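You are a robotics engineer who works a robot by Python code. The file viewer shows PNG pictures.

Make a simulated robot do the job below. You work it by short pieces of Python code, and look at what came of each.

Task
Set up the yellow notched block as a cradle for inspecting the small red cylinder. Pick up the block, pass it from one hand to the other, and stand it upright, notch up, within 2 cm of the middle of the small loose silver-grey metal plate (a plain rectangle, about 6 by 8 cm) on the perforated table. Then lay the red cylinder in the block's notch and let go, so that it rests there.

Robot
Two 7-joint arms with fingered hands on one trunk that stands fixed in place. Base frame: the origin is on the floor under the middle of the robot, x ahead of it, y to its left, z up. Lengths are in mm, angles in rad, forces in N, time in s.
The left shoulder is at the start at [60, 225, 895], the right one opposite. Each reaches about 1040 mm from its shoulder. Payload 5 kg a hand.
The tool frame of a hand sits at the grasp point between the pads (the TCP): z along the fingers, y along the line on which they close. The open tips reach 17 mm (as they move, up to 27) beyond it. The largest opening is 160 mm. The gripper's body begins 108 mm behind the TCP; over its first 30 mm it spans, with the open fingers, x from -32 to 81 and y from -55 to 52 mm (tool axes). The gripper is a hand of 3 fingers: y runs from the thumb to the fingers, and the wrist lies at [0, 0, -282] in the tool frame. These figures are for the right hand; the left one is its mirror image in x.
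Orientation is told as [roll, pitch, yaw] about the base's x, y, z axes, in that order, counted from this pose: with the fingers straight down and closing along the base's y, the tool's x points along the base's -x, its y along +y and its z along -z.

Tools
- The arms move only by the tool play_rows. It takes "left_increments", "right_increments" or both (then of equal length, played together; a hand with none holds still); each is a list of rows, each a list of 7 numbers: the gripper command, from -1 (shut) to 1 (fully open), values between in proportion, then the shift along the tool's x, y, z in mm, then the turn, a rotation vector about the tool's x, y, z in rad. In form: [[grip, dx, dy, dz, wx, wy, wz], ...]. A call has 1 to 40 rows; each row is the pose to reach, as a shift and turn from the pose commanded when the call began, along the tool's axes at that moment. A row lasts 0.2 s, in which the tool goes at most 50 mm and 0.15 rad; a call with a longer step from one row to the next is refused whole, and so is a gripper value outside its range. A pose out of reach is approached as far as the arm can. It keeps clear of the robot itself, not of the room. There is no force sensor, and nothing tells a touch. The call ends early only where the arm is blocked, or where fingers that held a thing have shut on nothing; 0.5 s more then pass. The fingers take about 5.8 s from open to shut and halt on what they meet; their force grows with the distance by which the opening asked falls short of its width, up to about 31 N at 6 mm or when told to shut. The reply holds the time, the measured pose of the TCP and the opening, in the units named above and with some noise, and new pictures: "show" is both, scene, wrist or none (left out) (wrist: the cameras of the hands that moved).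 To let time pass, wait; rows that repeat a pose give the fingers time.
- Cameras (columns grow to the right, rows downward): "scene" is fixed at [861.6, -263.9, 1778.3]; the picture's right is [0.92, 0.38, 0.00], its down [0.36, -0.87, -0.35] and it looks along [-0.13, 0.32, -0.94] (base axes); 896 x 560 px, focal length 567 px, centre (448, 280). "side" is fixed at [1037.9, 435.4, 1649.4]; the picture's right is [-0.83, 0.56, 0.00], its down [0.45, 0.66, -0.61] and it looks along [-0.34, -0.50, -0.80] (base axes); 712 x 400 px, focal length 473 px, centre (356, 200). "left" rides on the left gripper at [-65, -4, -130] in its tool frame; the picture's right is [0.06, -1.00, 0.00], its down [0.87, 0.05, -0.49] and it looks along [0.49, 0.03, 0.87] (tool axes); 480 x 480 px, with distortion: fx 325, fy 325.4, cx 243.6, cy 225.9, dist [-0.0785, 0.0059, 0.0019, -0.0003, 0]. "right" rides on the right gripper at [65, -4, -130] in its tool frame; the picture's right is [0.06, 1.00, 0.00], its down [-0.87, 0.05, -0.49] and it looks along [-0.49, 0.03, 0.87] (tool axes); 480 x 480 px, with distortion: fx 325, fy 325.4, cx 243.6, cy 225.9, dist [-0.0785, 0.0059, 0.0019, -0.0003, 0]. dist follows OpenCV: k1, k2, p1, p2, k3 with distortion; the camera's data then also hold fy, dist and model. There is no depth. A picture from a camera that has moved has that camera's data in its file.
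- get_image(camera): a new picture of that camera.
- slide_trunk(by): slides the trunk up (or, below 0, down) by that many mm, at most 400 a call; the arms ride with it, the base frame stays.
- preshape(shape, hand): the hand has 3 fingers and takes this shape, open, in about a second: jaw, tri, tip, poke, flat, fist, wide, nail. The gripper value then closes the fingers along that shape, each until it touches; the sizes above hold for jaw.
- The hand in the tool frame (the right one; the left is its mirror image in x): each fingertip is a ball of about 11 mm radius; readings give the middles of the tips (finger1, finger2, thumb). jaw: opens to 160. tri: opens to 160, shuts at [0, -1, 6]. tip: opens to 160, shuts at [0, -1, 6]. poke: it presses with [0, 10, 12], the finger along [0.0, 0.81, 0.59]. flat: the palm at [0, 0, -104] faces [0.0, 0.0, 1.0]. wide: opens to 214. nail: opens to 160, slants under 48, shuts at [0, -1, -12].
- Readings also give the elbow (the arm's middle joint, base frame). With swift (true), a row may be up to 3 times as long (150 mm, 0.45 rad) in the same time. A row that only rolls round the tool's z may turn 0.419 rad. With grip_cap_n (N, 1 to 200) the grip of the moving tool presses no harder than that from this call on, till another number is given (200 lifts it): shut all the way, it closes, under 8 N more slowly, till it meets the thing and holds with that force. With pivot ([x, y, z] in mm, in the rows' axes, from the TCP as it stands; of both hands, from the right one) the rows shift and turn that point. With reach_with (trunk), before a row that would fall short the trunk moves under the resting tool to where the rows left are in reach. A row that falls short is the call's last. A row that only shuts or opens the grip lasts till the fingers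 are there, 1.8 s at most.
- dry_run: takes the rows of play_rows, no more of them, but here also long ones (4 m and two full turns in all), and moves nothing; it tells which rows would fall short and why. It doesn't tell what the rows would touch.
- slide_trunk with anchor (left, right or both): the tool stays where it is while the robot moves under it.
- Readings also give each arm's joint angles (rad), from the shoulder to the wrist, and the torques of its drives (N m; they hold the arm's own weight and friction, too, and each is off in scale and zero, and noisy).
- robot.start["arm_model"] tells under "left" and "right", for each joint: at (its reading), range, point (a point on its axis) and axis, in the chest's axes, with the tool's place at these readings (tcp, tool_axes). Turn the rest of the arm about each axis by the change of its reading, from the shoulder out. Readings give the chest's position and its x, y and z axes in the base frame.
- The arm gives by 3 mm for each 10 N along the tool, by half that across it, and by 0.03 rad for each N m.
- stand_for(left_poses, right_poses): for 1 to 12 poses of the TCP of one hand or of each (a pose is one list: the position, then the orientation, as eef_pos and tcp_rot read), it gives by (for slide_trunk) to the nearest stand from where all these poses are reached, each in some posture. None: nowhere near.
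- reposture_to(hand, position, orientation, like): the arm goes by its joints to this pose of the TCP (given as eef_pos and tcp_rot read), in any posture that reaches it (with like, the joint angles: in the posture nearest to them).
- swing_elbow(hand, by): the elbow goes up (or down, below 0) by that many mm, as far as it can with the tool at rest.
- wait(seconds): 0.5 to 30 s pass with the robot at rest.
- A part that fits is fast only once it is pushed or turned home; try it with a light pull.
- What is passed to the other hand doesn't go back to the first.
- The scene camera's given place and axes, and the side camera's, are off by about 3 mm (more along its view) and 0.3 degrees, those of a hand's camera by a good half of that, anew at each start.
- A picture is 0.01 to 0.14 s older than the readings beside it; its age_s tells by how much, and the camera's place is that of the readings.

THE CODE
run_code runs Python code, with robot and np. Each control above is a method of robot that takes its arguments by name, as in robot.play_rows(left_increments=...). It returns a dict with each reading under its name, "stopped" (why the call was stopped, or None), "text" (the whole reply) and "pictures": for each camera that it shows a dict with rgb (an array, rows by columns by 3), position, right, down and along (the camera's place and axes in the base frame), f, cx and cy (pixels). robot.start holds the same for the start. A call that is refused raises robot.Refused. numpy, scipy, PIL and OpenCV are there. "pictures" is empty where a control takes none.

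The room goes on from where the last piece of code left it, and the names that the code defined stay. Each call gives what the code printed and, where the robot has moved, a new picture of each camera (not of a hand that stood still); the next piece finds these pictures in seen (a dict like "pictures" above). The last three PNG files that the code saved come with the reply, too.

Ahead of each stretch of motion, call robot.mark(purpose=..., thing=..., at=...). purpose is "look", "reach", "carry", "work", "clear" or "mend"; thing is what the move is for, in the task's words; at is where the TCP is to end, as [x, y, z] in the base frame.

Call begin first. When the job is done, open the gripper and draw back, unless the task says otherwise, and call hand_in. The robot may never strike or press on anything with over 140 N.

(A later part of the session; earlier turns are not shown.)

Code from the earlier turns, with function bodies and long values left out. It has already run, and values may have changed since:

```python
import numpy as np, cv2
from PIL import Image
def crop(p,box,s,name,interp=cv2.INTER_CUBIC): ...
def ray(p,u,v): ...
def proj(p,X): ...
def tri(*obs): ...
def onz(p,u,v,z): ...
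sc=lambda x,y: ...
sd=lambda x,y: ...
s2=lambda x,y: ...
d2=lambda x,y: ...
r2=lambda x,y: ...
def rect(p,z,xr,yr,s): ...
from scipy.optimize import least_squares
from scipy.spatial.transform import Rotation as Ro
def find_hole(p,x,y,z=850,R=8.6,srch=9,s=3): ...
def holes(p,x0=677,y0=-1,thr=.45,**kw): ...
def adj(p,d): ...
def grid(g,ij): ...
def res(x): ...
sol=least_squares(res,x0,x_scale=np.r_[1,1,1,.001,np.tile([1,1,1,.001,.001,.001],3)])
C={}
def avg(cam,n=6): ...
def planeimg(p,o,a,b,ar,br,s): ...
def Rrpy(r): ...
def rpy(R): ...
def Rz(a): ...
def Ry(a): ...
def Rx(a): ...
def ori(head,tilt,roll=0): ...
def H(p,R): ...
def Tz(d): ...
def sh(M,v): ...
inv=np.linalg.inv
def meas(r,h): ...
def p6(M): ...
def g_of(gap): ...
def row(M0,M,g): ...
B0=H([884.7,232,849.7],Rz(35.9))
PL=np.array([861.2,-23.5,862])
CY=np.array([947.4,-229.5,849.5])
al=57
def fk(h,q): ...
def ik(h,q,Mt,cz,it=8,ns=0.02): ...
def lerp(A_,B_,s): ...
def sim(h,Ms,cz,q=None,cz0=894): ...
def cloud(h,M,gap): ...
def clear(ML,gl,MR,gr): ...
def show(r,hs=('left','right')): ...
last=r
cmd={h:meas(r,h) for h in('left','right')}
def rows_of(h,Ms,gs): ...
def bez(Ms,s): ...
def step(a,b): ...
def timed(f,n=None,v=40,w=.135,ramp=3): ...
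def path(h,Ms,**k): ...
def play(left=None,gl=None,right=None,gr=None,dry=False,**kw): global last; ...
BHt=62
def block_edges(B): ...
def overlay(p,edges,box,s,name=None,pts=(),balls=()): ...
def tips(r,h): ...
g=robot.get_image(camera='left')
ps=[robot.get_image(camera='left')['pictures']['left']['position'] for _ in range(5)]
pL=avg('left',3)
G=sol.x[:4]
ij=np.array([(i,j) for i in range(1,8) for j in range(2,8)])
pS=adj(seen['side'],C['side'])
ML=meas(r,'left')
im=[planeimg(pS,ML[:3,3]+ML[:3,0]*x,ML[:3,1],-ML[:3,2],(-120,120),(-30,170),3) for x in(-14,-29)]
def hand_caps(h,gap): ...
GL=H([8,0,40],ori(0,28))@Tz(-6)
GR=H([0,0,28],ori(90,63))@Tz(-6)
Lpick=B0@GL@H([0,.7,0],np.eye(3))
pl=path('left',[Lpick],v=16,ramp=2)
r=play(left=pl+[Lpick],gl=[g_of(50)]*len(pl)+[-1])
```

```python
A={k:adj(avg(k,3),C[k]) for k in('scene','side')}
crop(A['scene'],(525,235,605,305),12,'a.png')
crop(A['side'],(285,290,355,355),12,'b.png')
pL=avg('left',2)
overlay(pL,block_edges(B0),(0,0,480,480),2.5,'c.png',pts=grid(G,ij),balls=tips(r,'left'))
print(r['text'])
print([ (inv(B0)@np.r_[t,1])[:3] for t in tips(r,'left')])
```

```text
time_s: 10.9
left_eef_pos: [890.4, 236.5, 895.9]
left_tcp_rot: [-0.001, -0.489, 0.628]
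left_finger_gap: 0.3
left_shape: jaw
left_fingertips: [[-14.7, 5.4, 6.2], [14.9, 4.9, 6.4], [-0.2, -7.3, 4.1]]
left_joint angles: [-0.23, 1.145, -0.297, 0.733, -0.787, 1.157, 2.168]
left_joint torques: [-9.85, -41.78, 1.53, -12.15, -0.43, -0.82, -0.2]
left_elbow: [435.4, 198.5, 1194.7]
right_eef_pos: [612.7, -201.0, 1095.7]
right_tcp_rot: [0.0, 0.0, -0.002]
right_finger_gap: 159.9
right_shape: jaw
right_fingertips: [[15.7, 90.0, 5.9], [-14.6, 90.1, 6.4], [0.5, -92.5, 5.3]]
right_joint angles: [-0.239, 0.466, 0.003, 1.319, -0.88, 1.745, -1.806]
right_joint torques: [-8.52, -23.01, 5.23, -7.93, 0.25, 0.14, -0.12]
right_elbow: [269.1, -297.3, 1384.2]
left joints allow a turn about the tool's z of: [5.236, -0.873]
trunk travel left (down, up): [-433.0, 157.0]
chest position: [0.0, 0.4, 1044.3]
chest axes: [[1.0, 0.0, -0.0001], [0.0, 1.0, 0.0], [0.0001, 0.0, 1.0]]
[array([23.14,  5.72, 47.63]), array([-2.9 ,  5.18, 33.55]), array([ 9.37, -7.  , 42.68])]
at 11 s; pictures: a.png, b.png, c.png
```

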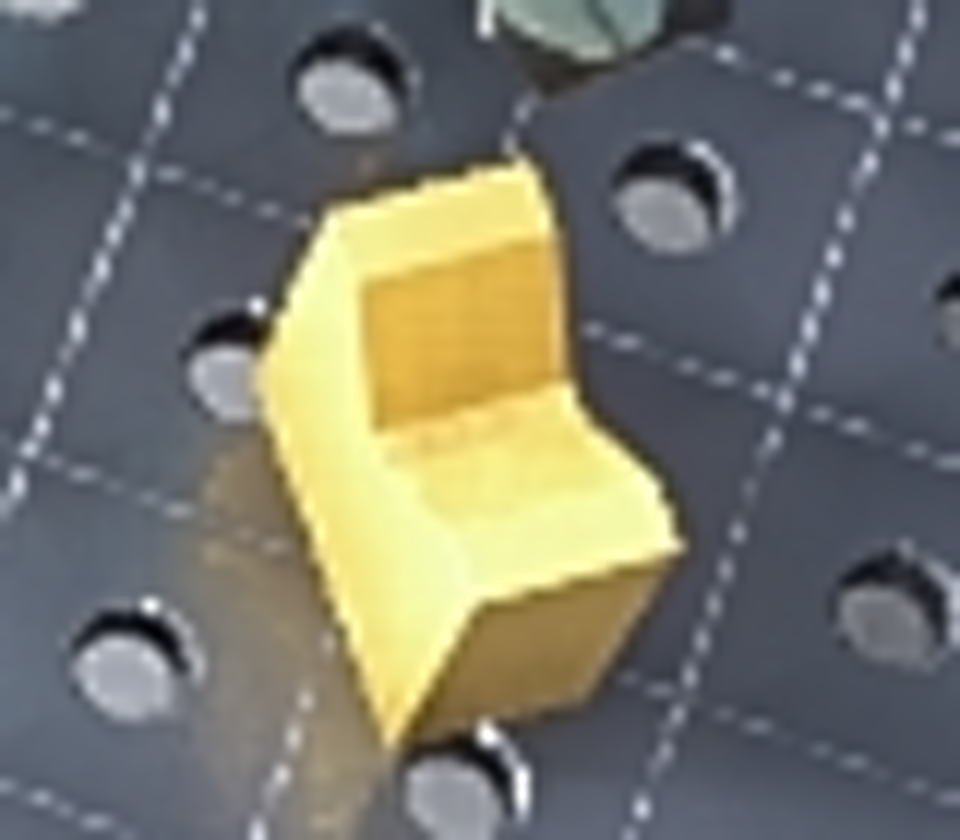

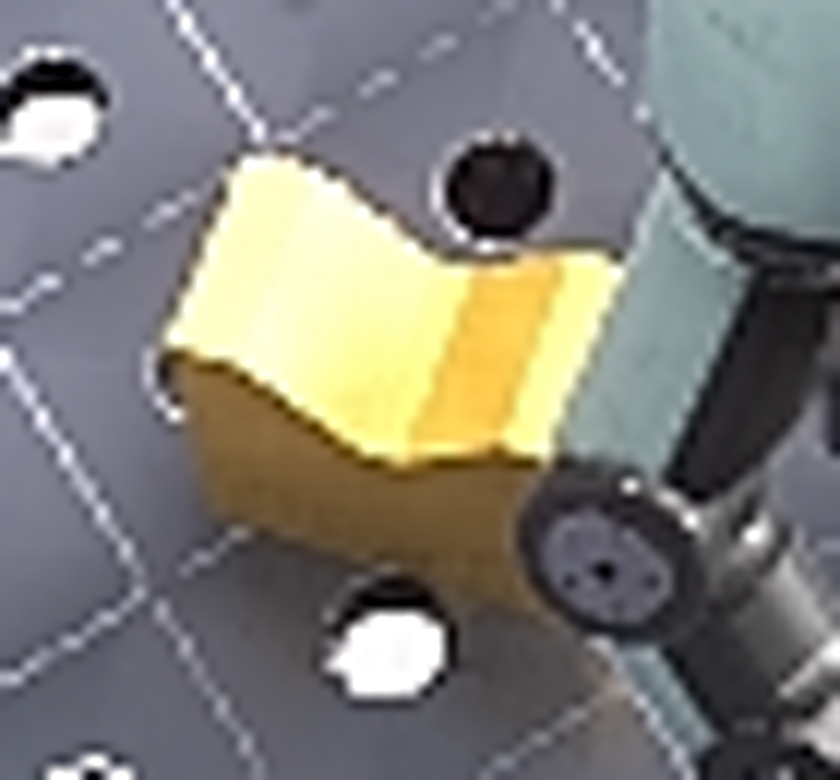

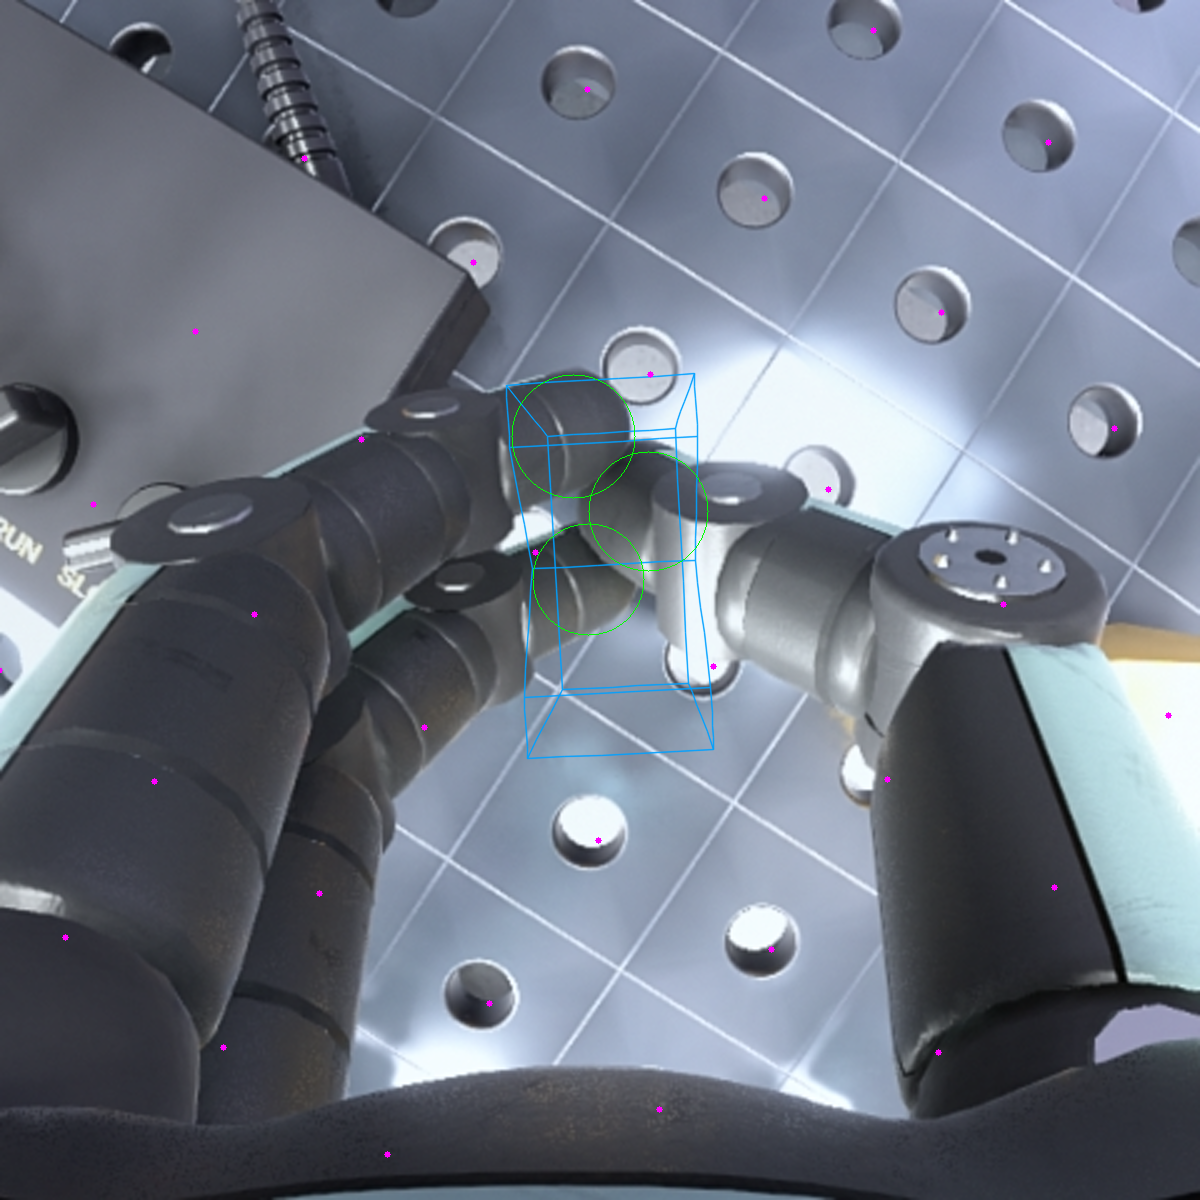

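```python
s3=lambda x,y:(A['scene'],525+x/12-.5,235+y/12-.5)
d3=lambda x,y:(A['side'],285+x/12-.5,290+y/12-.5)
# block frame: +y (thickness) points to heading ~36deg, +x to the right (heading -54)
obs=[(s3(332,210),(-30,-15,1)),(s3(528,160),(-30,15,1)),(s3(683,545),(30,15,1)),(s3(478,602),(30,-15,1)),(s3(388,752),(30,-15,0)),(s3(585,700),(30,15,0)),(s3(255,372),(-30,-15,0)),
     (d3(162,343),(30,15,1)),(d3(245,152),(30,-15,1)),(d3(208,512),(30,15,0))]
def rs(x):
    B=H([x[0],x[1],849.5],Rz(x[2]))
    return np.concatenate([proj(o[0],(B@[X[0],X[1],X[2]*x[3],1])[:3])[0]-o[1:] for o,X in obs])
f=least_squares(rs,[905,133,-54,62]);print(f.x,np.abs(f.fun).max())
B1=H([f.x[0],f.x[1],849.7],Rz(f.x[2]))
for tL_,wL in((65,29),(72,29),(72,31)):
  for roll in(0,180):
    for tR_,uR,wR in((30,-4,27),(30,-6,29),(35,-4,27),(40,-4,27)):
        gl=H([0,0,wL],ori(90,tL_))@Tz(-6);gr=H([uR,0,wR],ori(180,tR_,roll))@Tz(-6)
        print(tL_,wL,roll,tR_,uR,wR,clear(gl,60,gr,30),min(clear(gl,60,gr@Tz(-d),54) for d in range(0,80,10)),min(clear(gl@Tz(-d),80,gr,30) for d in range(0,100,10)))
```

```text
[907.98 133.89 -52.38  63.45] 0.7130186829857053
65 29 0 30 -4 27 (np.float64(-1.5), 8, 2) (np.float64(-5.3), 8, 2) (np.float64(-4.6), 6, 2)
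65 29 0 30 -6 29 (np.float64(0.7), 8, 2) (np.float64(-3.3), 8, 2) (np.float64(-2.0), 6, 2)
65 29 0 35 -4 27 (np.float64(-5.4), 8, 2) (np.float64(-9.6), 8, 2) (np.float64(-9.6), 6, 2)
65 29 0 40 -4 27 (np.float64(-9.5), 8, 2) (np.float64(-13.6), 8, 2) (np.float64(-14.3), 6, 2)
65 29 180 30 -4 27 (np.float64(7.6), 8, 8) (np.float64(3.5), 8, 8) (np.float64(8.0), 6, 8)
65 29 180 30 -6 29 (np.float64(6.2), 3, 0) (np.float64(5.8), 8, 8) (np.float64(10.6), 6, 8)
65 29 180 35 -4 27 (np.float64(3.4), 8, 8) (np.float64(-0.7), 8, 8) (np.float64(3.0), 6, 8)
65 29 180 40 -4 27 (np.float64(-0.7), 8, 8) (np.float64(-5.3), 8, 8) (np.float64(-2.2), 6, 8)
72 29 0 30 -4 27 (np.float64(5.2), 8, 2) (np.float64(1.7), 8, 2) (np.float64(-0.1), 6, 1)
72 29 0 30 -6 29 (np.float64(7.5), 8, 2) (np.float64(4.1), 8, 2) (np.float64(2.6), 6, 1)
72 29 0 35 -4 27 (np.float64(0.6), 8, 2) (np.float64(-3.1), 8, 2) (np.float64(-4.4), 6, 1)
72 29 0 40 -4 27 (np.float64(-4.1), 8, 2) (np.float64(-7.6), 8, 2) (np.float64(-9.0), 6, 1)
72 29 180 30 -4 27 (np.float64(9.4), 3, 0) (np.float64(10.6), 8, 8) (np.float64(13.9), 6, 8)
72 29 180 30 -6 29 (np.float64(7.5), 3, 0) (np.float64(13.0), 8, 8) (np.float64(15.1), 3, 0)
72 29 180 35 -4 27 (np.float64(9.6), 3, 0) (np.float64(6.4), 8, 8) (np.float64(8.9), 6, 8)
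72 29 180 40 -4 27 (np.float64(5.8), 8, 8) (np.float64(2.0), 8, 8) (np.float64(3.9), 6, 8)
72 31 0 30 -4 27 (np.float64(4.1), 8, 2) (np.float64(0.5), 8, 2) (np.float64(-1.2), 6, 1)
72 31 0 30 -6 29 (np.float64(6.4), 8, 2) (np.float64(3.0), 8, 2) (np.float64(1.5), 6, 1)
72 31 0 35 -4 27 (np.float64(-0.6), 8, 2) (np.float64(-4.3), 8, 2) (np.float64(-5.7), 6, 1)
72 31 0 40 -4 27 (np.float64(-5.2), 8, 2) (np.float64(-8.6), 8, 2) (np.float64(-10.2), 6, 1)
72 31 180 30 -4 27 (np.float64(10.0), 3, 0) (np.float64(9.5), 8, 8) (np.float64(12.5), 6, 8)
72 31 180 30 -6 29 (np.float64(8.0), 3, 0) (np.float64(11.9), 8, 8) (np.float64(15.3), 6, 8)
72 31 180 35 -4 27 (np.float64(8.9), 8, 8) (np.float64(5.4), 8, 8) (np.float64(7.5), 6, 8)
72 31 180 40 -4 27 (np.float64(4.7), 8, 8) (np.float64(0.9), 8, 8) (np.float64(2.4), 6, 8)
at 11 s; pictures: none, as the robot has not moved
```

```python
BHt=63
GL=H([0,0,31],ori(90,71))@Tz(-5)
GR=H([-4,0,27],ori(180,31,180))@Tz(-5.5)
Lpick=B1@GL@H([0,1,0],np.eye(3))
BH=H([715,40,950],Rz(-90-22)@Rx(-23))
Lh=BH@GL;Rh=BH@GR
BP=H(PL,Rz(62-180));Rpl=BP@GR
Cp=H(CY+[0,0,33],ori(35,al,180))@Tz(-6)
Cl=H(PL+[0,0,75],ori(-28,90-al,0))@Tz(-6)
def boxd(cl,B,lo,hi):
    X=(cl[:,:3]-B[:3,3])@B[:3,:3];d=np.linalg.norm(np.maximum(0,np.maximum(np.array(lo)-X,X-np.array(hi))),axis=1)-cl[:,3];return d.min()
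cmd['left']=lerp(cmd['left'],meas(last,'left'),.5)
Lpre=Lpick@Tz(-48)
hd=B1[:3,1]
c1=sh(lerp(cmd['left'],Lpre,.3),0);c1[:3,3]=cmd['left'][:3,3]-hd*70+[0,0,40]
c2=lerp(cmd['left'],Lpre,.8);c2[:3,3]=Lpre[:3,3]-hd*25+[0,0,35]
pl=path('left',[c1,c2,Lpre],n=17)
q=np.array(last['left_joint angles']);cr=cloud('right',cmd['right'],160)
for i,M in enumerate(pl+[Lpick]):
    gp=min(88,5.5*(i+2));cl=cloud('left',M,gp);q,e=ik('left',q,M,1044)
    pts=fk('left',q)[1]+[0,0,1044];fa=np.linspace(pts[3],pts[5],20)
    print(M[:3,3].round(),'blk',round(boxd(cl,B1,(-30,-15,0),(30,15,63))),'box',round(boxd(cl,np.eye(4),(806,282,850),(920,435,900))),'tab',round((cl[:,2]-cl[:,3]).min()-850),'rh',round((np.linalg.norm(fa[:,None]-cr[None,:,:3],axis=2)-cr[None,:,3]).min()),q)
sim('left',[Lpre,Lpick,sh(Lpick,[-10,-5,40]),Lh,Lh@Tz(-100)],1044,q=last['left_joint angles'],cz0=1044)
sim('right',[Rh@Tz(-70),Rh,sh(Rpl,[0,0,30]),Rpl,Rpl@Tz(-70),Cp@Tz(-60),Cp,sh(Cl,[0,0,40]),Cl],1044,q=last['right_joint angles'],cz0=1044)
play(left=pl+[Lpick,sh(Lpick,[-10,-5,40]),Lh,Lh@Tz(-100)],gl=0,dry=True)
play(right=[Rh@Tz(-70),Rh,sh(Rpl,[0,0,30]),Rpl,Rpl@Tz(-70),Cp@Tz(-60),Cp,lerp(Cp,sh(Cl,[0,0,40]),.5),sh(Cl,[0,0,40]),Cl],gr=0,dry=True)
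```

```text
[888. 235. 897.] blk 14 box 11 tab 23 rh 263 [-0.25  1.13 -0.31  0.77 -0.78  1.13  2.19]
[882. 230. 901.] blk 13 box 15 tab 26 rh 256 [-0.28  1.1  -0.34  0.85 -0.79  1.07  2.25]
[874. 221. 907.] blk 12 box 24 tab 32 rh 240 [-0.33  1.06 -0.38  0.96 -0.8   0.99  2.36]
[867. 209. 912.] blk 10 box 35 tab 37 rh 219 [-0.41  1.04 -0.44  1.06 -0.82  0.91  2.47]
[861. 197. 917.] blk 6 box 46 tab 41 rh 197 [-0.48  1.03 -0.5   1.13 -0.85  0.85  2.58]
[856. 185. 920.] blk -1 box 57 tab 44 rh 174 [-0.55  1.04 -0.57  1.19 -0.86  0.79  2.68]
[853. 173. 923.] blk -5 box 68 tab 46 rh 152 [-0.62  1.07 -0.64  1.23 -0.88  0.75  2.78]
[851. 161. 924.] blk 2 box 78 tab 48 rh 130 [-0.68  1.1  -0.71  1.26 -0.88  0.71  2.87]
[850. 149. 925.] blk 8 box 88 tab 48 rh 109 [-0.74  1.15 -0.78  1.28 -0.88  0.68  2.95]
[850. 138. 924.] blk 14 box 97 tab 47 rh 91 [-0.8   1.21 -0.86  1.29 -0.85  0.64  3.  ]
[851. 128. 923.] blk 19 box 105 tab 46 rh 74 [-0.87  1.29 -0.98  1.3  -0.73  0.6   3.  ]
[853. 118. 921.] blk 23 box 111 tab 43 rh 60 [-0.92  1.39 -1.09  1.29 -0.61  0.56  3.  ]
[856. 110. 917.] blk 26 box 117 tab 39 rh 57 [-0.95  1.49 -1.18  1.28 -0.49  0.54  3.  ]
[859. 105. 911.] blk 29 box 120 tab 34 rh 58 [-0.97  1.58 -1.27  1.26 -0.39  0.53  3.  ]
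[863. 103. 905.] blk 28 box 119 tab 27 rh 68 [-0.98  1.66 -1.34  1.24 -0.3   0.52  3.  ]
[867. 103. 900.] blk 25 box 118 tab 22 rh 78 [-0.97  1.71 -1.39  1.23 -0.24  0.52  3.  ]
[868. 104. 898.] blk 24 box 117 tab 20 rh 82 [-0.97  1.74 -1.41  1.23 -0.21  0.52  2.99]
[904. 132. 882.] blk 14 box 89 tab 5 rh 102 [-0.85  1.76 -1.44  1.09 -0.19  0.53  2.96]
left [868. 104. 898.] [-0.97  1.73 -1.4   1.23 -0.24  0.52  3.  ] 7.3 [ 315.  -86. 1083.]
left [904. 132. 882.] [-0.85  1.82 -1.55  1.09  0.04  0.53  2.81] 0.0 [ 345.  -60. 1044.]
left [894. 127. 922.] [-0.91  1.8  -1.61  1.15  0.21  0.54  2.64] 0.0 [ 332.  -73. 1059.]
left [723.  37. 982.] [-0.63  0.56 -0.43  1.92 -0.32 -0.05  1.75] 0.0 [ 267.  211. 1390.]
left [ 654.   65. 1049.] [-0.88  0.33 -0.63  2.08 -0.25  0.07  1.6 ] 0.0 [ 180.  250. 1429.]
right [ 735.   -6. 1034.] [-0.2   1.02 -0.12  0.64 -0.19  1.9   0.02] 0.0 [ 416. -221. 1233.]
right [727.  36. 979.] [-0.23  1.03 -0.07  0.82 -0.11  1.65  0.12] 0.0 [ 415. -211. 1236.]
right [862. -22. 924.] [-0.18  1.19 -0.13  0.56 -0.14  1.34  0.15] 0.0 [ 442. -201. 1173.]
right [862. -22. 894.] [-0.17  1.2  -0.11  0.62 -0.12  1.26  0.15] 0.0 [ 444. -205. 1167.]
right [845. -54. 954.] [-0.16  1.06 -0.11  0.73 -0.14  1.3   0.13] 0.0 [ 425. -228. 1217.]
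right [ 902. -261.  918.] [ 0.38  0.91  0.29  1.18  0.44  0.51 -0.04] 0.0 [ 380. -409. 1207.]
right [ 943. -232.  886.] [0.3  1.06 0.23 0.97 0.41 0.55 0.  ] 0.0 [ 416. -374. 1162.]
right [858. -22. 982.] [-0.57  1.18 -0.39  0.67 -0.81  1.3  -0.92] 0.0 [ 393.  -83. 1222.]
right [858. -22. 942.] [-0.56  1.2  -0.39  0.76 -0.79  1.19 -0.83] 0.0 [ 395.  -81. 1218.]
every row is in reach
left fingertips at the last pose, as now bent (base frame): [[668.0, 63.0, 1056.0], [649.0, 70.0, 1034.0], [653.0, 57.0, 1046.0]]
every row is in reach
right fingertips at the last pose, as now bent (base frame): [[891.0, 62.0, 929.0], [914.0, 50.0, 945.0], [817.0, -105.0, 938.0]]
at 11 s; pictures: scene, side
```

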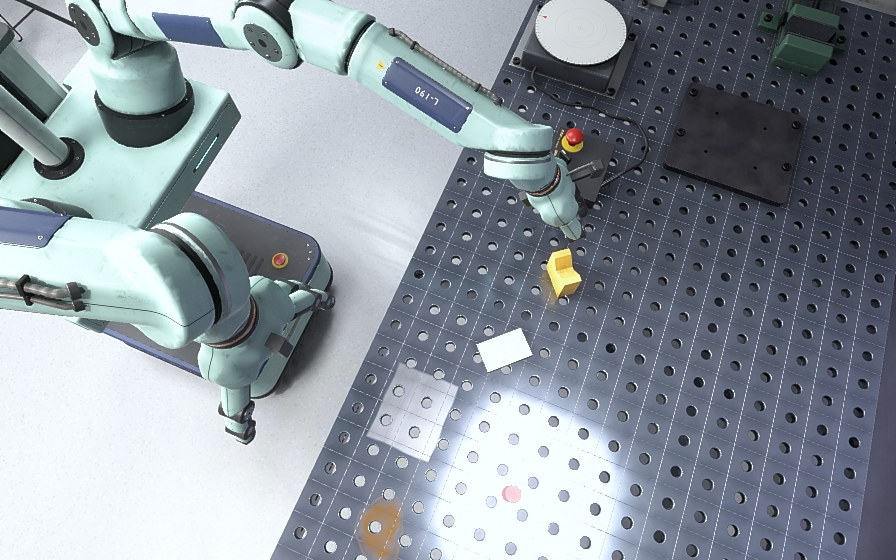

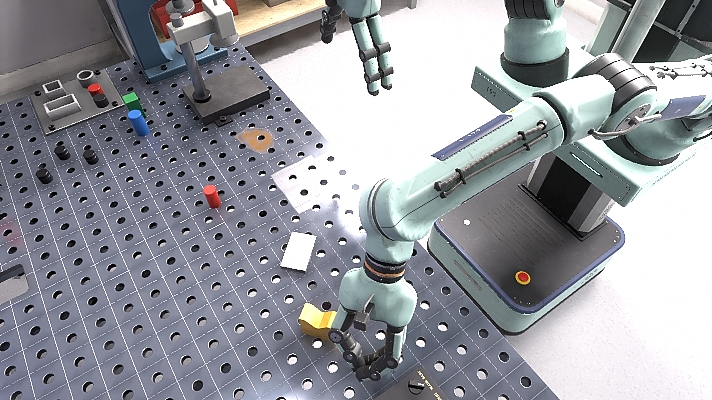

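```python
GL=H([0,0,31],ori(90,70))@Tz(-5)
Lpick=B1@GL@H([0,1,0],np.eye(3))
BH=H([790,30,930],Rz(-90-45)@Rx(-23))
Lh=BH@GL;Rh=BH@GR
Lpre=Lpick@Tz(-48)
c1=lerp(cmd['left'],Lpre,.1);c1[:3,3]=cmd['left'][:3,3]-hd*95+[0,0,55]
c2=lerp(cmd['left'],Lpre,.65);c2[:3,3]=Lpre[:3,3]-hd*35+[0,0,45]
pl=path('left',[c1,c2,Lpre],n=17)
q=np.array(last['left_joint angles'])
def chk(h,pl,gps,q,others):
    for M,gp in zip(pl,gps):
        cl=cloud(h,M,gp);q,e=ik(h,q,M,1044)
        print(M[:3,3].round(),[round(boxd(cl,*o)) for o in others],'tab',round((cl[:,2]-cl[:,3]).min()-850),q,round(e,1))
    return q
BX=((-30,-15,0),(30,15,63))
q=chk('left',pl+[Lpick],[min(88,5.5*(i+2)) for i in range(40)],q,[(B1,*BX),(np.eye(4),(806,282,850),(920,435,900))])
c=[Lpick,sh(Lpick,[-5,-5,45]),H([820,80,945],Rz(-90+0)@Rx(-28))@GL,Lh]
pl2=timed(lambda s:bez(c,s))
print();chk('left',pl2,[60]*40,q,[])
play(left=pl+[Lpick]+pl2+[Lh@Tz(-100)],gl=0,dry=True)
play(right=[Rh@Tz(-70),Rh,sh(Rpl,[0,0,30]),Rpl,Rpl@Tz(-70),Cp@Tz(-60),Cp,lerp(Cp,sh(Cl,[0,0,40]),.5),sh(Cl,[0,0,40]),Cl],gr=0,dry=True)
```

```text
[887. 234. 897.] [14, 11] tab 23 [-0.24  1.13 -0.31  0.76 -0.78  1.14  2.18] 0.0
[881. 229. 901.] [14, 16] tab 27 [-0.27  1.1  -0.32  0.82 -0.78  1.11  2.22] 0.0
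[872. 220. 909.] [14, 25] tab 34 [-0.31  1.07 -0.35  0.91 -0.78  1.06  2.28] 0.0
[861. 207. 917.] [14, 38] tab 42 [-0.37  1.03 -0.39  1.   -0.79  1.01  2.36] 0.0
[853. 193. 924.] [10, 53] tab 49 [-0.43  1.01 -0.43  1.08 -0.81  0.96  2.44] 0.0
[846. 177. 929.] [5, 68] tab 54 [-0.51  1.01 -0.49  1.15 -0.83  0.9   2.55] 0.0
[842. 160. 933.] [14, 83] tab 57 [-0.59  1.02 -0.56  1.2  -0.85  0.85  2.65] 0.0
[840. 146. 935.] [22, 95] tab 58 [-0.66  1.05 -0.63  1.24 -0.87  0.81  2.75] 0.0
[840. 134. 934.] [28, 105] tab 58 [-0.72  1.09 -0.7   1.26 -0.88  0.77  2.84] 0.0
[842. 123. 933.] [32, 113] tab 56 [-0.77  1.15 -0.77  1.27 -0.88  0.73  2.93] 0.0
[845. 115. 930.] [34, 118] tab 52 [-0.82  1.21 -0.84  1.27 -0.86  0.7   3.  ] 0.4
[849. 108. 925.] [34, 122] tab 48 [-0.88  1.31 -0.97  1.27 -0.75  0.64  3.  ] 8.4
[853. 103. 920.] [33, 124] tab 42 [-0.93  1.42 -1.1   1.26 -0.6   0.59  3.  ] 6.5
[859. 101. 913.] [31, 123] tab 35 [-0.96  1.53 -1.21  1.25 -0.46  0.56  3.  ] 3.4
[864. 102. 906.] [27, 119] tab 28 [-0.97  1.63 -1.3   1.24 -0.35  0.53  3.  ] 1.2
[867. 103. 901.] [24, 118] tab 23 [-0.97  1.68 -1.36  1.23 -0.28  0.52  3.  ] 0.0
[868. 104. 899.] [23, 117] tab 21 [-0.97  1.71 -1.38  1.22 -0.24  0.52  2.99] 0.0
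[904. 132. 882.] [14, 88] tab 5 [-0.84  1.73 -1.41  1.09 -0.22  0.53  2.96] 0.0

[903. 131. 889.] [] tab 11 [-0.85  1.72 -1.42  1.1  -0.19  0.52  2.94] 0.0
[897. 126. 905.] [] tab 27 [-0.89  1.66 -1.38  1.18 -0.16  0.45  2.86] 0.0
[887. 119. 920.] [] tab 43 [-0.93  1.55 -1.31  1.29 -0.13  0.32  2.75] 0.0
[876. 110. 932.] [] tab 56 [-0.95  1.42 -1.22  1.39 -0.13  0.2   2.62] 0.0
[866. 101. 941.] [] tab 65 [-0.94  1.28 -1.12  1.47 -0.15  0.11  2.49] 0.0
[856.  92. 948.] [] tab 73 [-0.9   1.14 -1.    1.53 -0.19  0.05  2.35] 0.0
[846.  83. 954.] [] tab 78 [-0.83  1.   -0.86  1.57 -0.26  0.02  2.22] 0.0
[837.  74. 958.] [] tab 83 [-0.73  0.89 -0.69  1.59 -0.34  0.03  2.09] 0.0
[828.  65. 961.] [] tab 86 [-0.58  0.79 -0.49  1.6  -0.43  0.06  1.95] 0.0
[820.  56. 963.] [] tab 87 [-0.4   0.73 -0.24  1.6  -0.51  0.12  1.8 ] 0.0
[812.  47. 964.] [] tab 88 [-0.2   0.71  0.02  1.58 -0.56  0.19  1.61] 0.0
[805.  38. 964.] [] tab 87 [-0.02  0.72  0.25  1.56 -0.59  0.27  1.41] 0.0
[800.  30. 963.] [] tab 86 [ 0.11  0.76  0.42  1.54 -0.6   0.34  1.23] 0.0
[797.  26. 962.] [] tab 86 [ 0.17  0.78  0.5   1.52 -0.6   0.39  1.13] 0.0
[796.  24. 962.] [] tab 85 [ 0.19  0.79  0.53  1.51 -0.6   0.4   1.09] 0.0
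every row is in reach
left fingertips at the last pose, as now bent (base frame): [[756.0, 68.0, 1037.0], [742.0, 83.0, 1015.0], [740.0, 69.0, 1027.0]]
every row is in reach
right fingertips at the last pose, as now bent (base frame): [[891.0, 62.0, 929.0], [914.0, 50.0, 945.0], [817.0, -105.0, 938.0]]
at 11 s; pictures: scene, side
```

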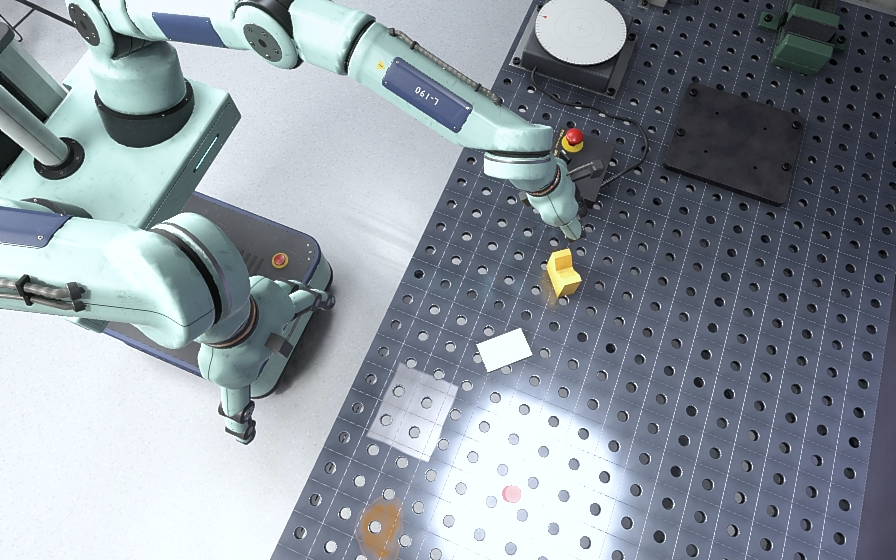

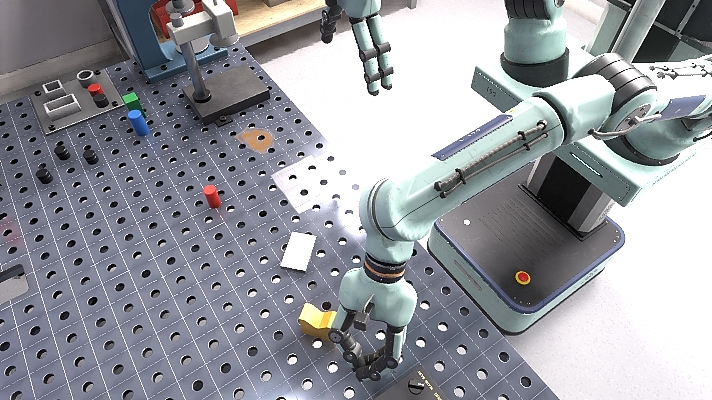

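```python
c1[:3,3]=cmd['left'][:3,3]-hd*112+[0,0,68]
pl=path('left',[c1,c2,Lpre],n=17)
m=min(boxd(cloud('left',M,min(88,5.5*(i+2))),B1,*BX) for i,M in enumerate(pl));print(m)
if m>8 and play(left=pl+[Lpick],gl=g_of(88),dry=True):
    robot.mark(purpose='mend',thing='yellow notched block',at=p6(Lpick)[:3])
    r=play(left=pl,gl=g_of(88))
    pL=avg('left',2)
    overlay(pL,block_edges(B1),(60,40,420,340),3,'a.png',pts=grid(G,ij),balls=tips(r,'left'))
```

```text
10.882351440279617
every row is in reach
left fingertips at the last pose, as now bent (base frame): [[909.0, 140.0, 894.0], [900.0, 134.0, 866.0], [910.0, 127.0, 881.0]]
stopped None t 17.4 chest [-0.9, -0.2, 1043.2]
left [868.2, 104.4, 897.7] err [ 0.96 -0.08  0.66] [ 0.02 -0.07 -0.24] gap 87.6 [[-14.4, 53.5, 7.3], [14.6, 54.1, 6.3], [0.0, -55.7, 5.1]] 
  q [-0.965, 1.957, -1.777, 1.223, 0.599, 0.628, 2.4] tq [-7.73, -38.55, -11.63, 0.96, -0.55, -1.29, -0.08] elbow [304.7, -92.9, 1007.9]
at 17 s; pictures: scene, left, side, a.png
```

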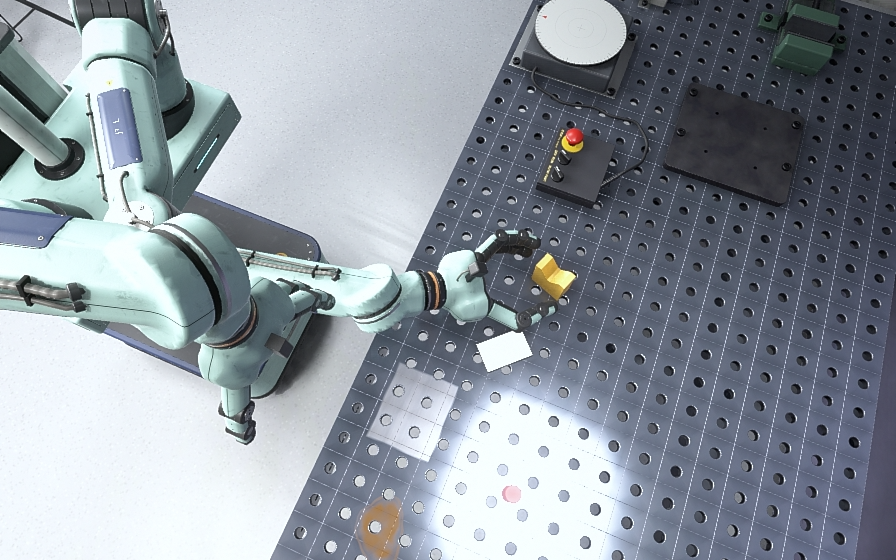

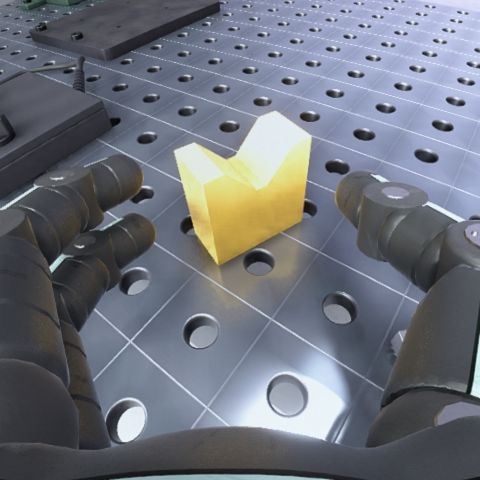

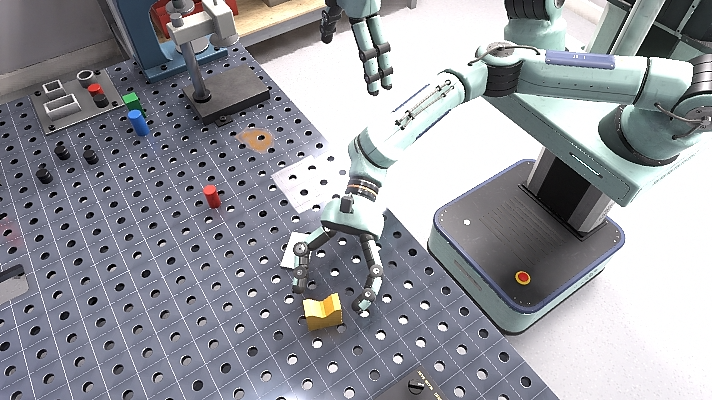

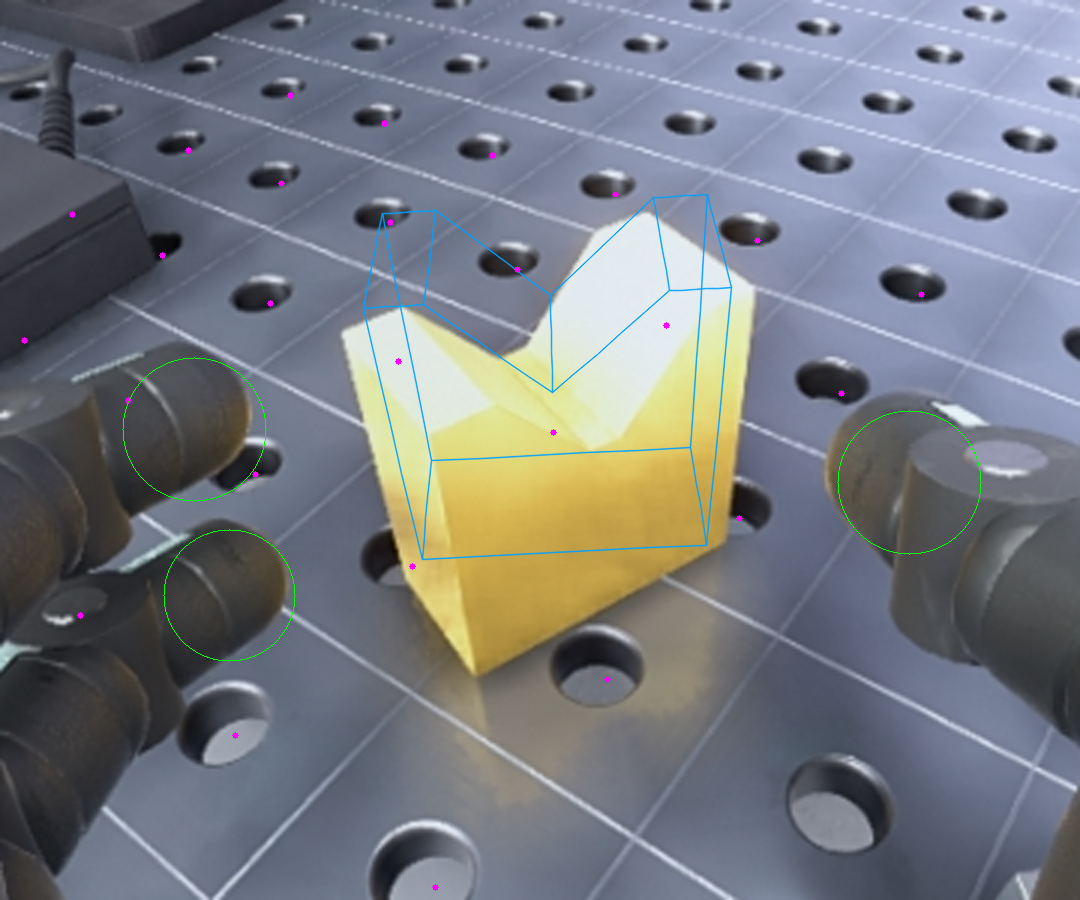

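```python
A={k:adj(avg(k,3),C[k]) for k in('scene','side')}
def gridcal(p,irange=range(0,12),jrange=range(-10,12),maxd=520,thr=.4):
    hs=[]
    for i in irange:
        for j in jrange:
            X=grid(G,np.array([[i,j]]))[0]
            if np.linalg.norm(X-p['position'])>maxd: continue
            o=find_hole(p,X[0],X[1],z=G[2],srch=7)
            if o is not None and o[1]>thr: hs.append((i,j,*o[0]))
    hs=np.array(hs)
    def rr(d):
        e=(proj(adj(p,d),grid(G,hs))-hs[:,2:]).ravel()
        return np.r_[np.sign(e)*np.sqrt(np.log1p((e/.5)**2)),d[:3]/2,d[3:]/.005]
    f=least_squares(rr,np.zeros(6),x_scale=[1,1,1,.003,.003,.003])
    print(len(hs),'holes',f.x[:3],np.degrees(f.x[3:]),np.median(np.abs(proj(adj(p,f.x),grid(G,hs))-hs[:,2:])))
    return adj(p,f.x)
pLc=gridcal(pL)
l3=lambda x,y:(pLc,60+x/3-.5,40+y/3-.5)
obs=[(l3(342,332),(-30,15,1)),(l3(435,435),(-30,-15,1)),(l3(755,292),(30,-15,1)),(l3(645,212),(30,15,1)),(l3(477,677),(-30,-15,0)),(l3(725,542),(30,-15,0)),(l3(404,580),(-30,15,0))]
f=least_squares(rs,[897,125,-22,62]);print(f.x,np.abs(f.fun).max())
B2=H([f.x[0],f.x[1],849.5],Rz(f.x[2]));BHt=f.x[3]
overlay(pLc,block_edges(B2),(60,40,420,340),3,'a.png',pts=grid(G,ij),balls=tips(r,'left'))
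Image.fromarray(np.hstack([overlay(A['scene'],block_edges(B2),(520,240,590,310),8),overlay(A['side'],block_edges(B2),(285,275,355,345),8)])).save('b.png')
for tL_,uL,wL in((25,3,27),(25,5,29),(28,5,29)):
  for roll in(0,180):
    for tR_,wR in((62,30),(67,30),(72,30)):
        gl=H([uL,0,wL],ori(0,tL_))@Tz(-5.5);gr=H([0,0,wR],ori(90,tR_,roll))@Tz(-5.5)
        print(tL_,uL,wL,roll,tR_,wR,clear(gl,30,gr,60),min(clear(gl,30,gr@Tz(-d),88) for d in range(0,80,10)),min(clear(gl@Tz(-d),50,gr,60) for d in range(0,100,10)))
```

```text
40 holes [ 0.11 -2.37 -1.63] [-0.04  0.12 -0.12] 0.15042469055418906
[893.87 119.52 -20.62  61.09] 1.7149695637111222
25 3 27 0 62 30 (np.float64(-0.1), 8, 5) (np.float64(2.6), 8, 5) (np.float64(-6.7), 8, 5)
25 3 27 0 67 30 (np.float64(3.2), 8, 5) (np.float64(6.0), 8, 5) (np.float64(-1.7), 8, 5)
25 3 27 0 72 30 (np.float64(6.3), 8, 5) (np.float64(9.3), 8, 5) (np.float64(3.3), 8, 5)
25 3 27 180 62 30 (np.float64(8.0), 8, 8) (np.float64(10.4), 8, 8) (np.float64(4.3), 8, 8)
25 3 27 180 67 30 (np.float64(9.1), 3, 0) (np.float64(14.6), 8, 8) (np.float64(9.0), 8, 8)
25 3 27 180 72 30 (np.float64(10.0), 3, 0) (np.float64(19.4), 8, 8) (np.float64(14.0), 8, 8)
25 5 29 0 62 30 (np.float64(1.5), 8, 5) (np.float64(4.3), 8, 5) (np.float64(-4.7), 8, 5)
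25 5 29 0 67 30 (np.float64(4.9), 8, 5) (np.float64(7.7), 8, 5) (np.float64(0.6), 8, 5)
25 5 29 0 72 30 (np.float64(8.5), 8, 5) (np.float64(11.2), 8, 5) (np.float64(5.4), 8, 5)
25 5 29 180 62 30 (np.float64(6.1), 3, 0) (np.float64(12.1), 8, 8) (np.float64(6.4), 8, 8)
25 5 29 180 67 30 (np.float64(7.0), 3, 0) (np.float64(16.5), 8, 8) (np.float64(11.1), 8, 8)
25 5 29 180 72 30 (np.float64(7.9), 3, 0) (np.float64(18.9), 3, 0) (np.float64(15.2), 3, 0)
28 5 29 0 62 30 (np.float64(-1.0), 8, 5) (np.float64(1.7), 8, 5) (np.float64(-7.6), 8, 5)
28 5 29 0 67 30 (np.float64(2.6), 8, 5) (np.float64(5.4), 8, 5) (np.float64(-2.5), 8, 5)
28 5 29 0 72 30 (np.float64(5.9), 8, 5) (np.float64(8.8), 8, 5) (np.float64(2.9), 8, 5)
28 5 29 180 62 30 (np.float64(6.2), 3, 0) (np.float64(10.0), 8, 8) (np.float64(3.7), 8, 8)
28 5 29 180 67 30 (np.float64(7.0), 3, 0) (np.float64(14.3), 8, 8) (np.float64(8.7), 8, 8)
28 5 29 180 72 30 (np.float64(8.0), 3, 0) (np.float64(19.0), 3, 0) (np.float64(13.8), 8, 8)
at 17 s; pictures: a.png, b.png
```

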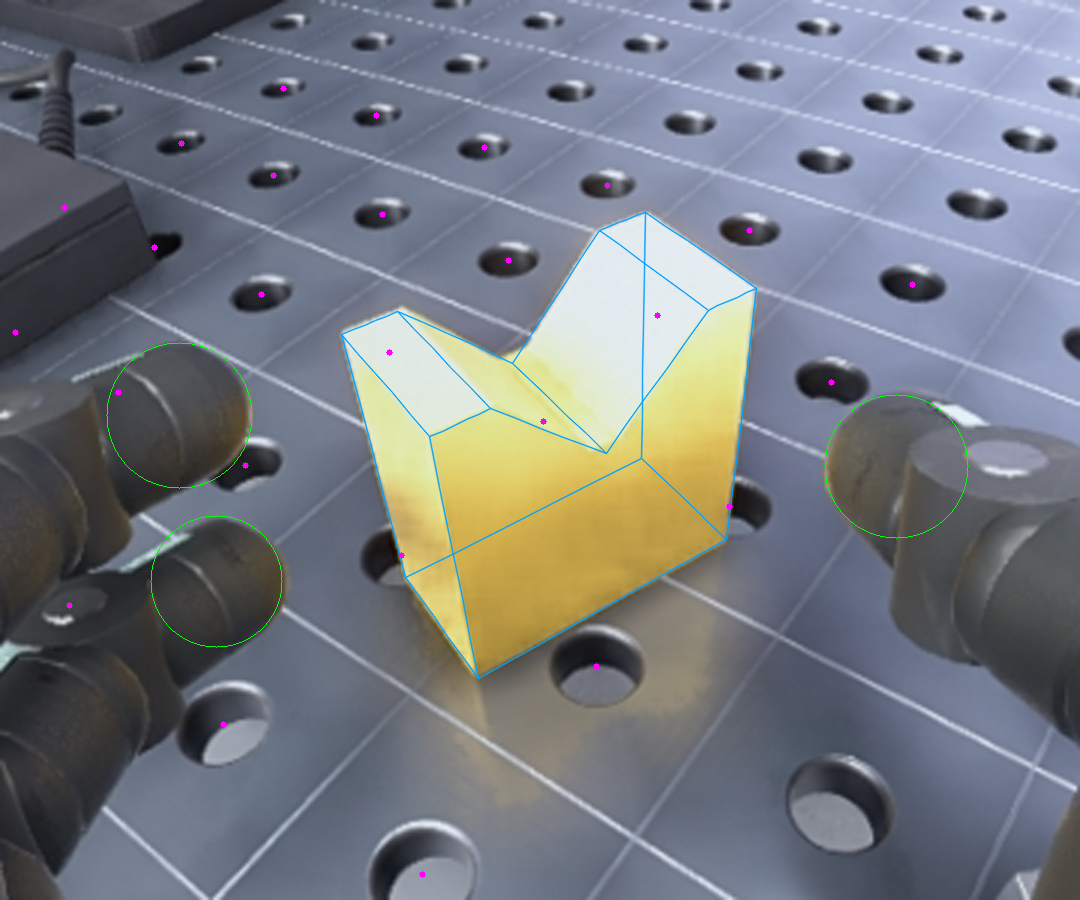

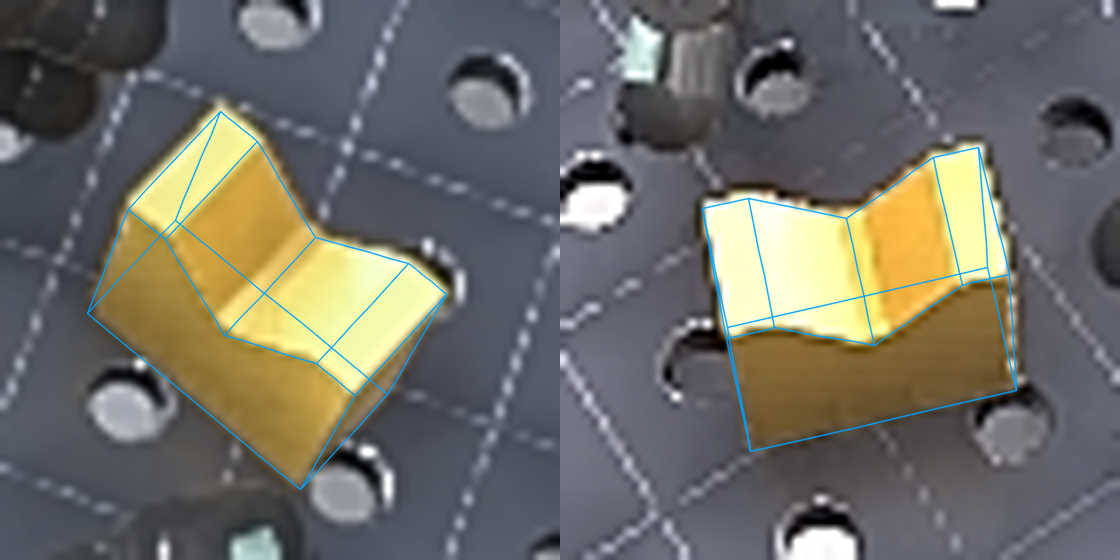

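```python
BHt=61.3
GL=H([2,0,26],ori(0,25))@Tz(-5.5);GR=H([0,0,30],ori(90,64,180))@Tz(-5.5)
Lpick=B2@GL@H([0,1,0],np.eye(3));Lpre=Lpick@Tz(-62)
BH=H([745,30,925],Rz(-58)@Rx(-16))
Lh=BH@GL;Rh=BH@GR
BP=H(PL,Rz(-25-90));Rpl=BP@GR
Cl=H(PL+[0,0,75],ori(-25,90-al,0))@Tz(-6)
cmd['left']=lerp(cmd['left'],meas(last,'left'),.4)
c1=lerp(cmd['left'],Lpre,.4);c1[:3,3]=cmd['left'][:3,3]+[-12,0,35]
pl=path('left',[c1,Lpre],w=.11)
q=chk('left',pl+[Lpick],[max(56,88-5.5*(i+2)) for i in range(40)],np.array(last['left_joint angles']),[(B2,*BX)])
print([round(min(boxd(cloud('left',M,g_),B2,*BX) for M in pl),1) for g_ in(56,70,88)])
sim('left',[Lpre,Lpick,sh(Lpick,[-15,0,40]),Lh,Lh@Tz(-70)],1044,q=last['left_joint angles'],cz0=1044)
sim('right',[Rh@Tz(-70),Rh,sh(Rpl,[0,0,30]),Rpl,Rpl@Tz(-70),Cp@Tz(-60),Cp,sh(Cl,[0,0,40]),Cl],1044,q=last['right_joint angles'],cz0=1044)
play(left=pl+[Lpick,sh(Lpick,[-15,0,40]),Lh,Lh@Tz(-70)],gl=0,dry=True)
```

```text
[868. 104. 900.] [13] tab 22 [-0.97  1.94 -1.75  1.24  0.6   0.6   2.38] 0.0
[867. 104. 903.] [10] tab 26 [-0.99  1.88 -1.68  1.28  0.62  0.53  2.3 ] 0.0
[865. 105. 908.] [8] tab 32 [-1.01  1.77 -1.57  1.34  0.65  0.43  2.16] 0.0
[864. 106. 914.] [8] tab 39 [-1.01  1.63 -1.45  1.39  0.66  0.34  2.  ] 0.0
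[863. 107. 918.] [9] tab 44 [-0.98  1.48 -1.33  1.42  0.64  0.27  1.85] 0.0
[862. 109. 922.] [11] tab 49 [-0.94  1.35 -1.22  1.43  0.59  0.25  1.71] 0.0
[862. 111. 926.] [10] tab 53 [-0.88  1.24 -1.11  1.42  0.54  0.26  1.58] 0.0
[863. 113. 929.] [9] tab 56 [-0.82  1.15 -1.02  1.4   0.48  0.31  1.45] 0.0
[863. 116. 931.] [9] tab 59 [-0.75  1.08 -0.94  1.35  0.41  0.4   1.33] 0.0
[864. 119. 933.] [10] tab 61 [-0.67  1.04 -0.86  1.29  0.35  0.51  1.21] 0.0
[865. 122. 934.] [11] tab 62 [-0.6   1.02 -0.8   1.21  0.3   0.64  1.09] 0.0
[867. 125. 936.] [13] tab 63 [-0.52  1.02 -0.74  1.1   0.24  0.8   0.97] 0.0
[868. 127. 936.] [15] tab 63 [-0.45  1.04 -0.7   0.99  0.19  0.95  0.87] 0.0
[869. 129. 937.] [16] tab 63 [-0.41  1.06 -0.68  0.92  0.16  1.04  0.82] 0.0
[869. 130. 937.] [17] tab 63 [-0.4   1.06 -0.67  0.89  0.15  1.08  0.8 ] 0.0
[894. 121. 880.] [13] tab 7 [-0.34  1.2  -0.65  0.75  0.17  1.06  0.82] 0.0
[np.float64(3.9), np.float64(9.6), np.float64(16.7)]
left [869. 130. 937.] [-0.38  1.05 -0.63  0.89  0.1   1.07  0.82] 0.0 [ 406.  175. 1245.]
left [894. 121. 880.] [-0.32  1.18 -0.59  0.75  0.1   1.05  0.85] 0.0 [ 432.  173. 1192.]
left [879. 121. 920.] [-0.36  1.1  -0.59  0.83  0.07  1.07  0.85] 0.0 [ 416.  174. 1227.]
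left [752.  35. 955.] [-0.26  0.96 -0.27  0.94 -0.03  1.48  0.17] 0.0 [ 401.  217. 1260.]
left [ 751.   69. 1016.] [-0.23  0.91 -0.26  0.84 -0.13  1.67  0.12] 0.0 [ 393.  234. 1271.]
right [ 704.    5. 1004.] [-0.53  0.51 -0.25  1.9   0.63  0.06  0.59] 0.0 [ 263. -238. 1392.]
right [749.  32. 958.] [-0.43  0.68 -0.14  1.76  0.64  0.01  0.59] 0.0 [ 318. -218. 1354.]
right [857. -21. 924.] [-0.76  1.19 -0.51  1.31  1.91 -0.82  0.75] 0.0 [ 351.  -27. 1242.]
right [857. -21. 894.] [-0.7   1.21 -0.41  1.31  1.82 -0.88  0.84] 0.0 [ 367.  -38. 1227.]
right [800.   5. 925.] [-0.77  1.1  -0.34  1.48  1.82 -1.01  0.93] 0.0 [ 337.  -39. 1271.]
right [ 902. -261.  918.] [ 0.63  1.04  0.83  1.18 -0.54  0.49  0.63] 0.0 [ 368. -464. 1148.]
right [ 943. -232.  886.] [ 0.51  1.17  0.79  0.97 -0.53  0.53  0.57] 0.0 [ 406. -422. 1111.]
right [858. -22. 982.] [-0.38  1.13  0.17  0.74 -1.39  1.39 -0.83] 0.0 [ 410. -133. 1223.]
right [858. -22. 942.] [-0.39  1.14  0.09  0.82 -1.31  1.28 -0.74] 0.0 [ 411. -131. 1219.]
every row is in reach
left fingertips at the last pose, as now bent (base frame): [[804.0, 82.0, 1001.0], [786.0, 103.0, 989.0], [705.0, 38.0, 1027.0]]
at 17 s; pictures: scene, side
```

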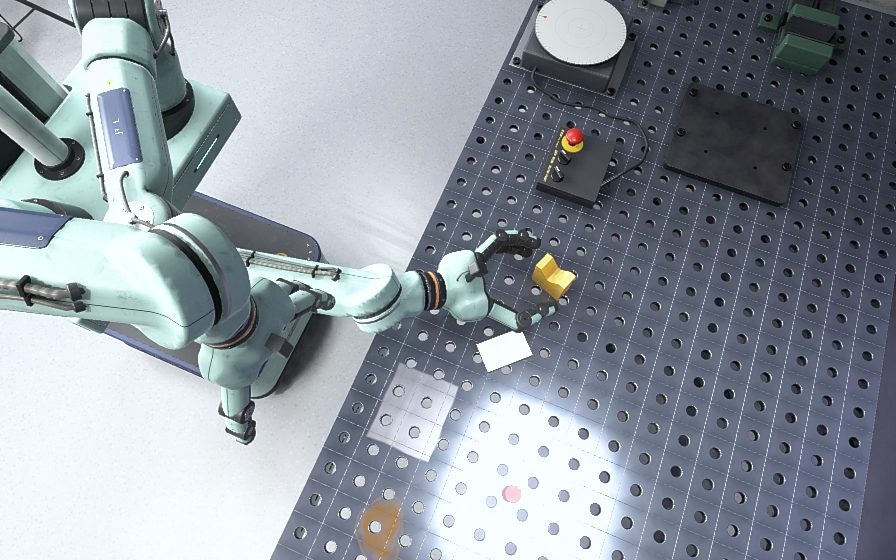

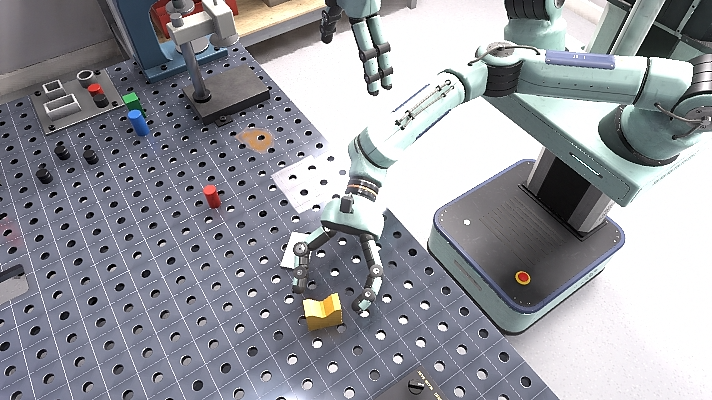

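```python
Lpre=Lpick@Tz(-70)
c1=lerp(cmd['left'],Lpre,.25);c1[:3,3]=cmd['left'][:3,3]+[-25,0,55]
pl=path('left',[c1,Lpre],w=.105,v=20)
gs=[88]*(len(pl)-5)+[62]*5
print(len(pl),[round(boxd(cloud('left',M,g_),B2,*BX)) for M,g_ in zip(pl,gs)])
if play(left=pl+[Lpick],gl=0,dry=True):
    robot.mark(purpose='mend',thing='yellow notched block',at=p6(Lpick)[:3])
    r=play(left=pl,gl=[g_of(g_) for g_ in gs])
    pLc=gridcal(avg('left',2))
    overlay(pLc,block_edges(B2),(60,40,420,340),3,'a.png',pts=grid(G,ij),balls=tips(r,'left'))
```

```text
16 [18, 21, 25, 29, 30, 31, 31, 32, 32, 32, 32, 23, 23, 23, 24, 24]
every row is in reach
left fingertips at the last pose, as now bent (base frame): [[928.0, 165.0, 880.0], [903.0, 174.0, 868.0], [876.0, 67.0, 876.0]]
stopped None t 21.0 chest [-0.9, 0.1, 1043.3]
left [865.6, 133.2, 943.4] err [ 1.47  1.84 -0.1 ] [0.06 0.13 0.  ] gap 62.0 [[-15.0, 42.0, 6.5], [14.7, 40.5, 6.2], [0.3, -43.4, 4.5]] 
  q [-0.41, 1.052, -0.686, 0.895, 0.15, 1.091, 0.789] tq [-9.33, -39.08, -0.14, -11.5, 0.56, -0.83, -0.16] elbow [400.8, 171.3, 1248.4]
25 holes [-1.44 -0.68  1.18] [0.1  0.01 0.03] 0.14492852397610534
at 21 s; pictures: scene, left, side, a.png
```

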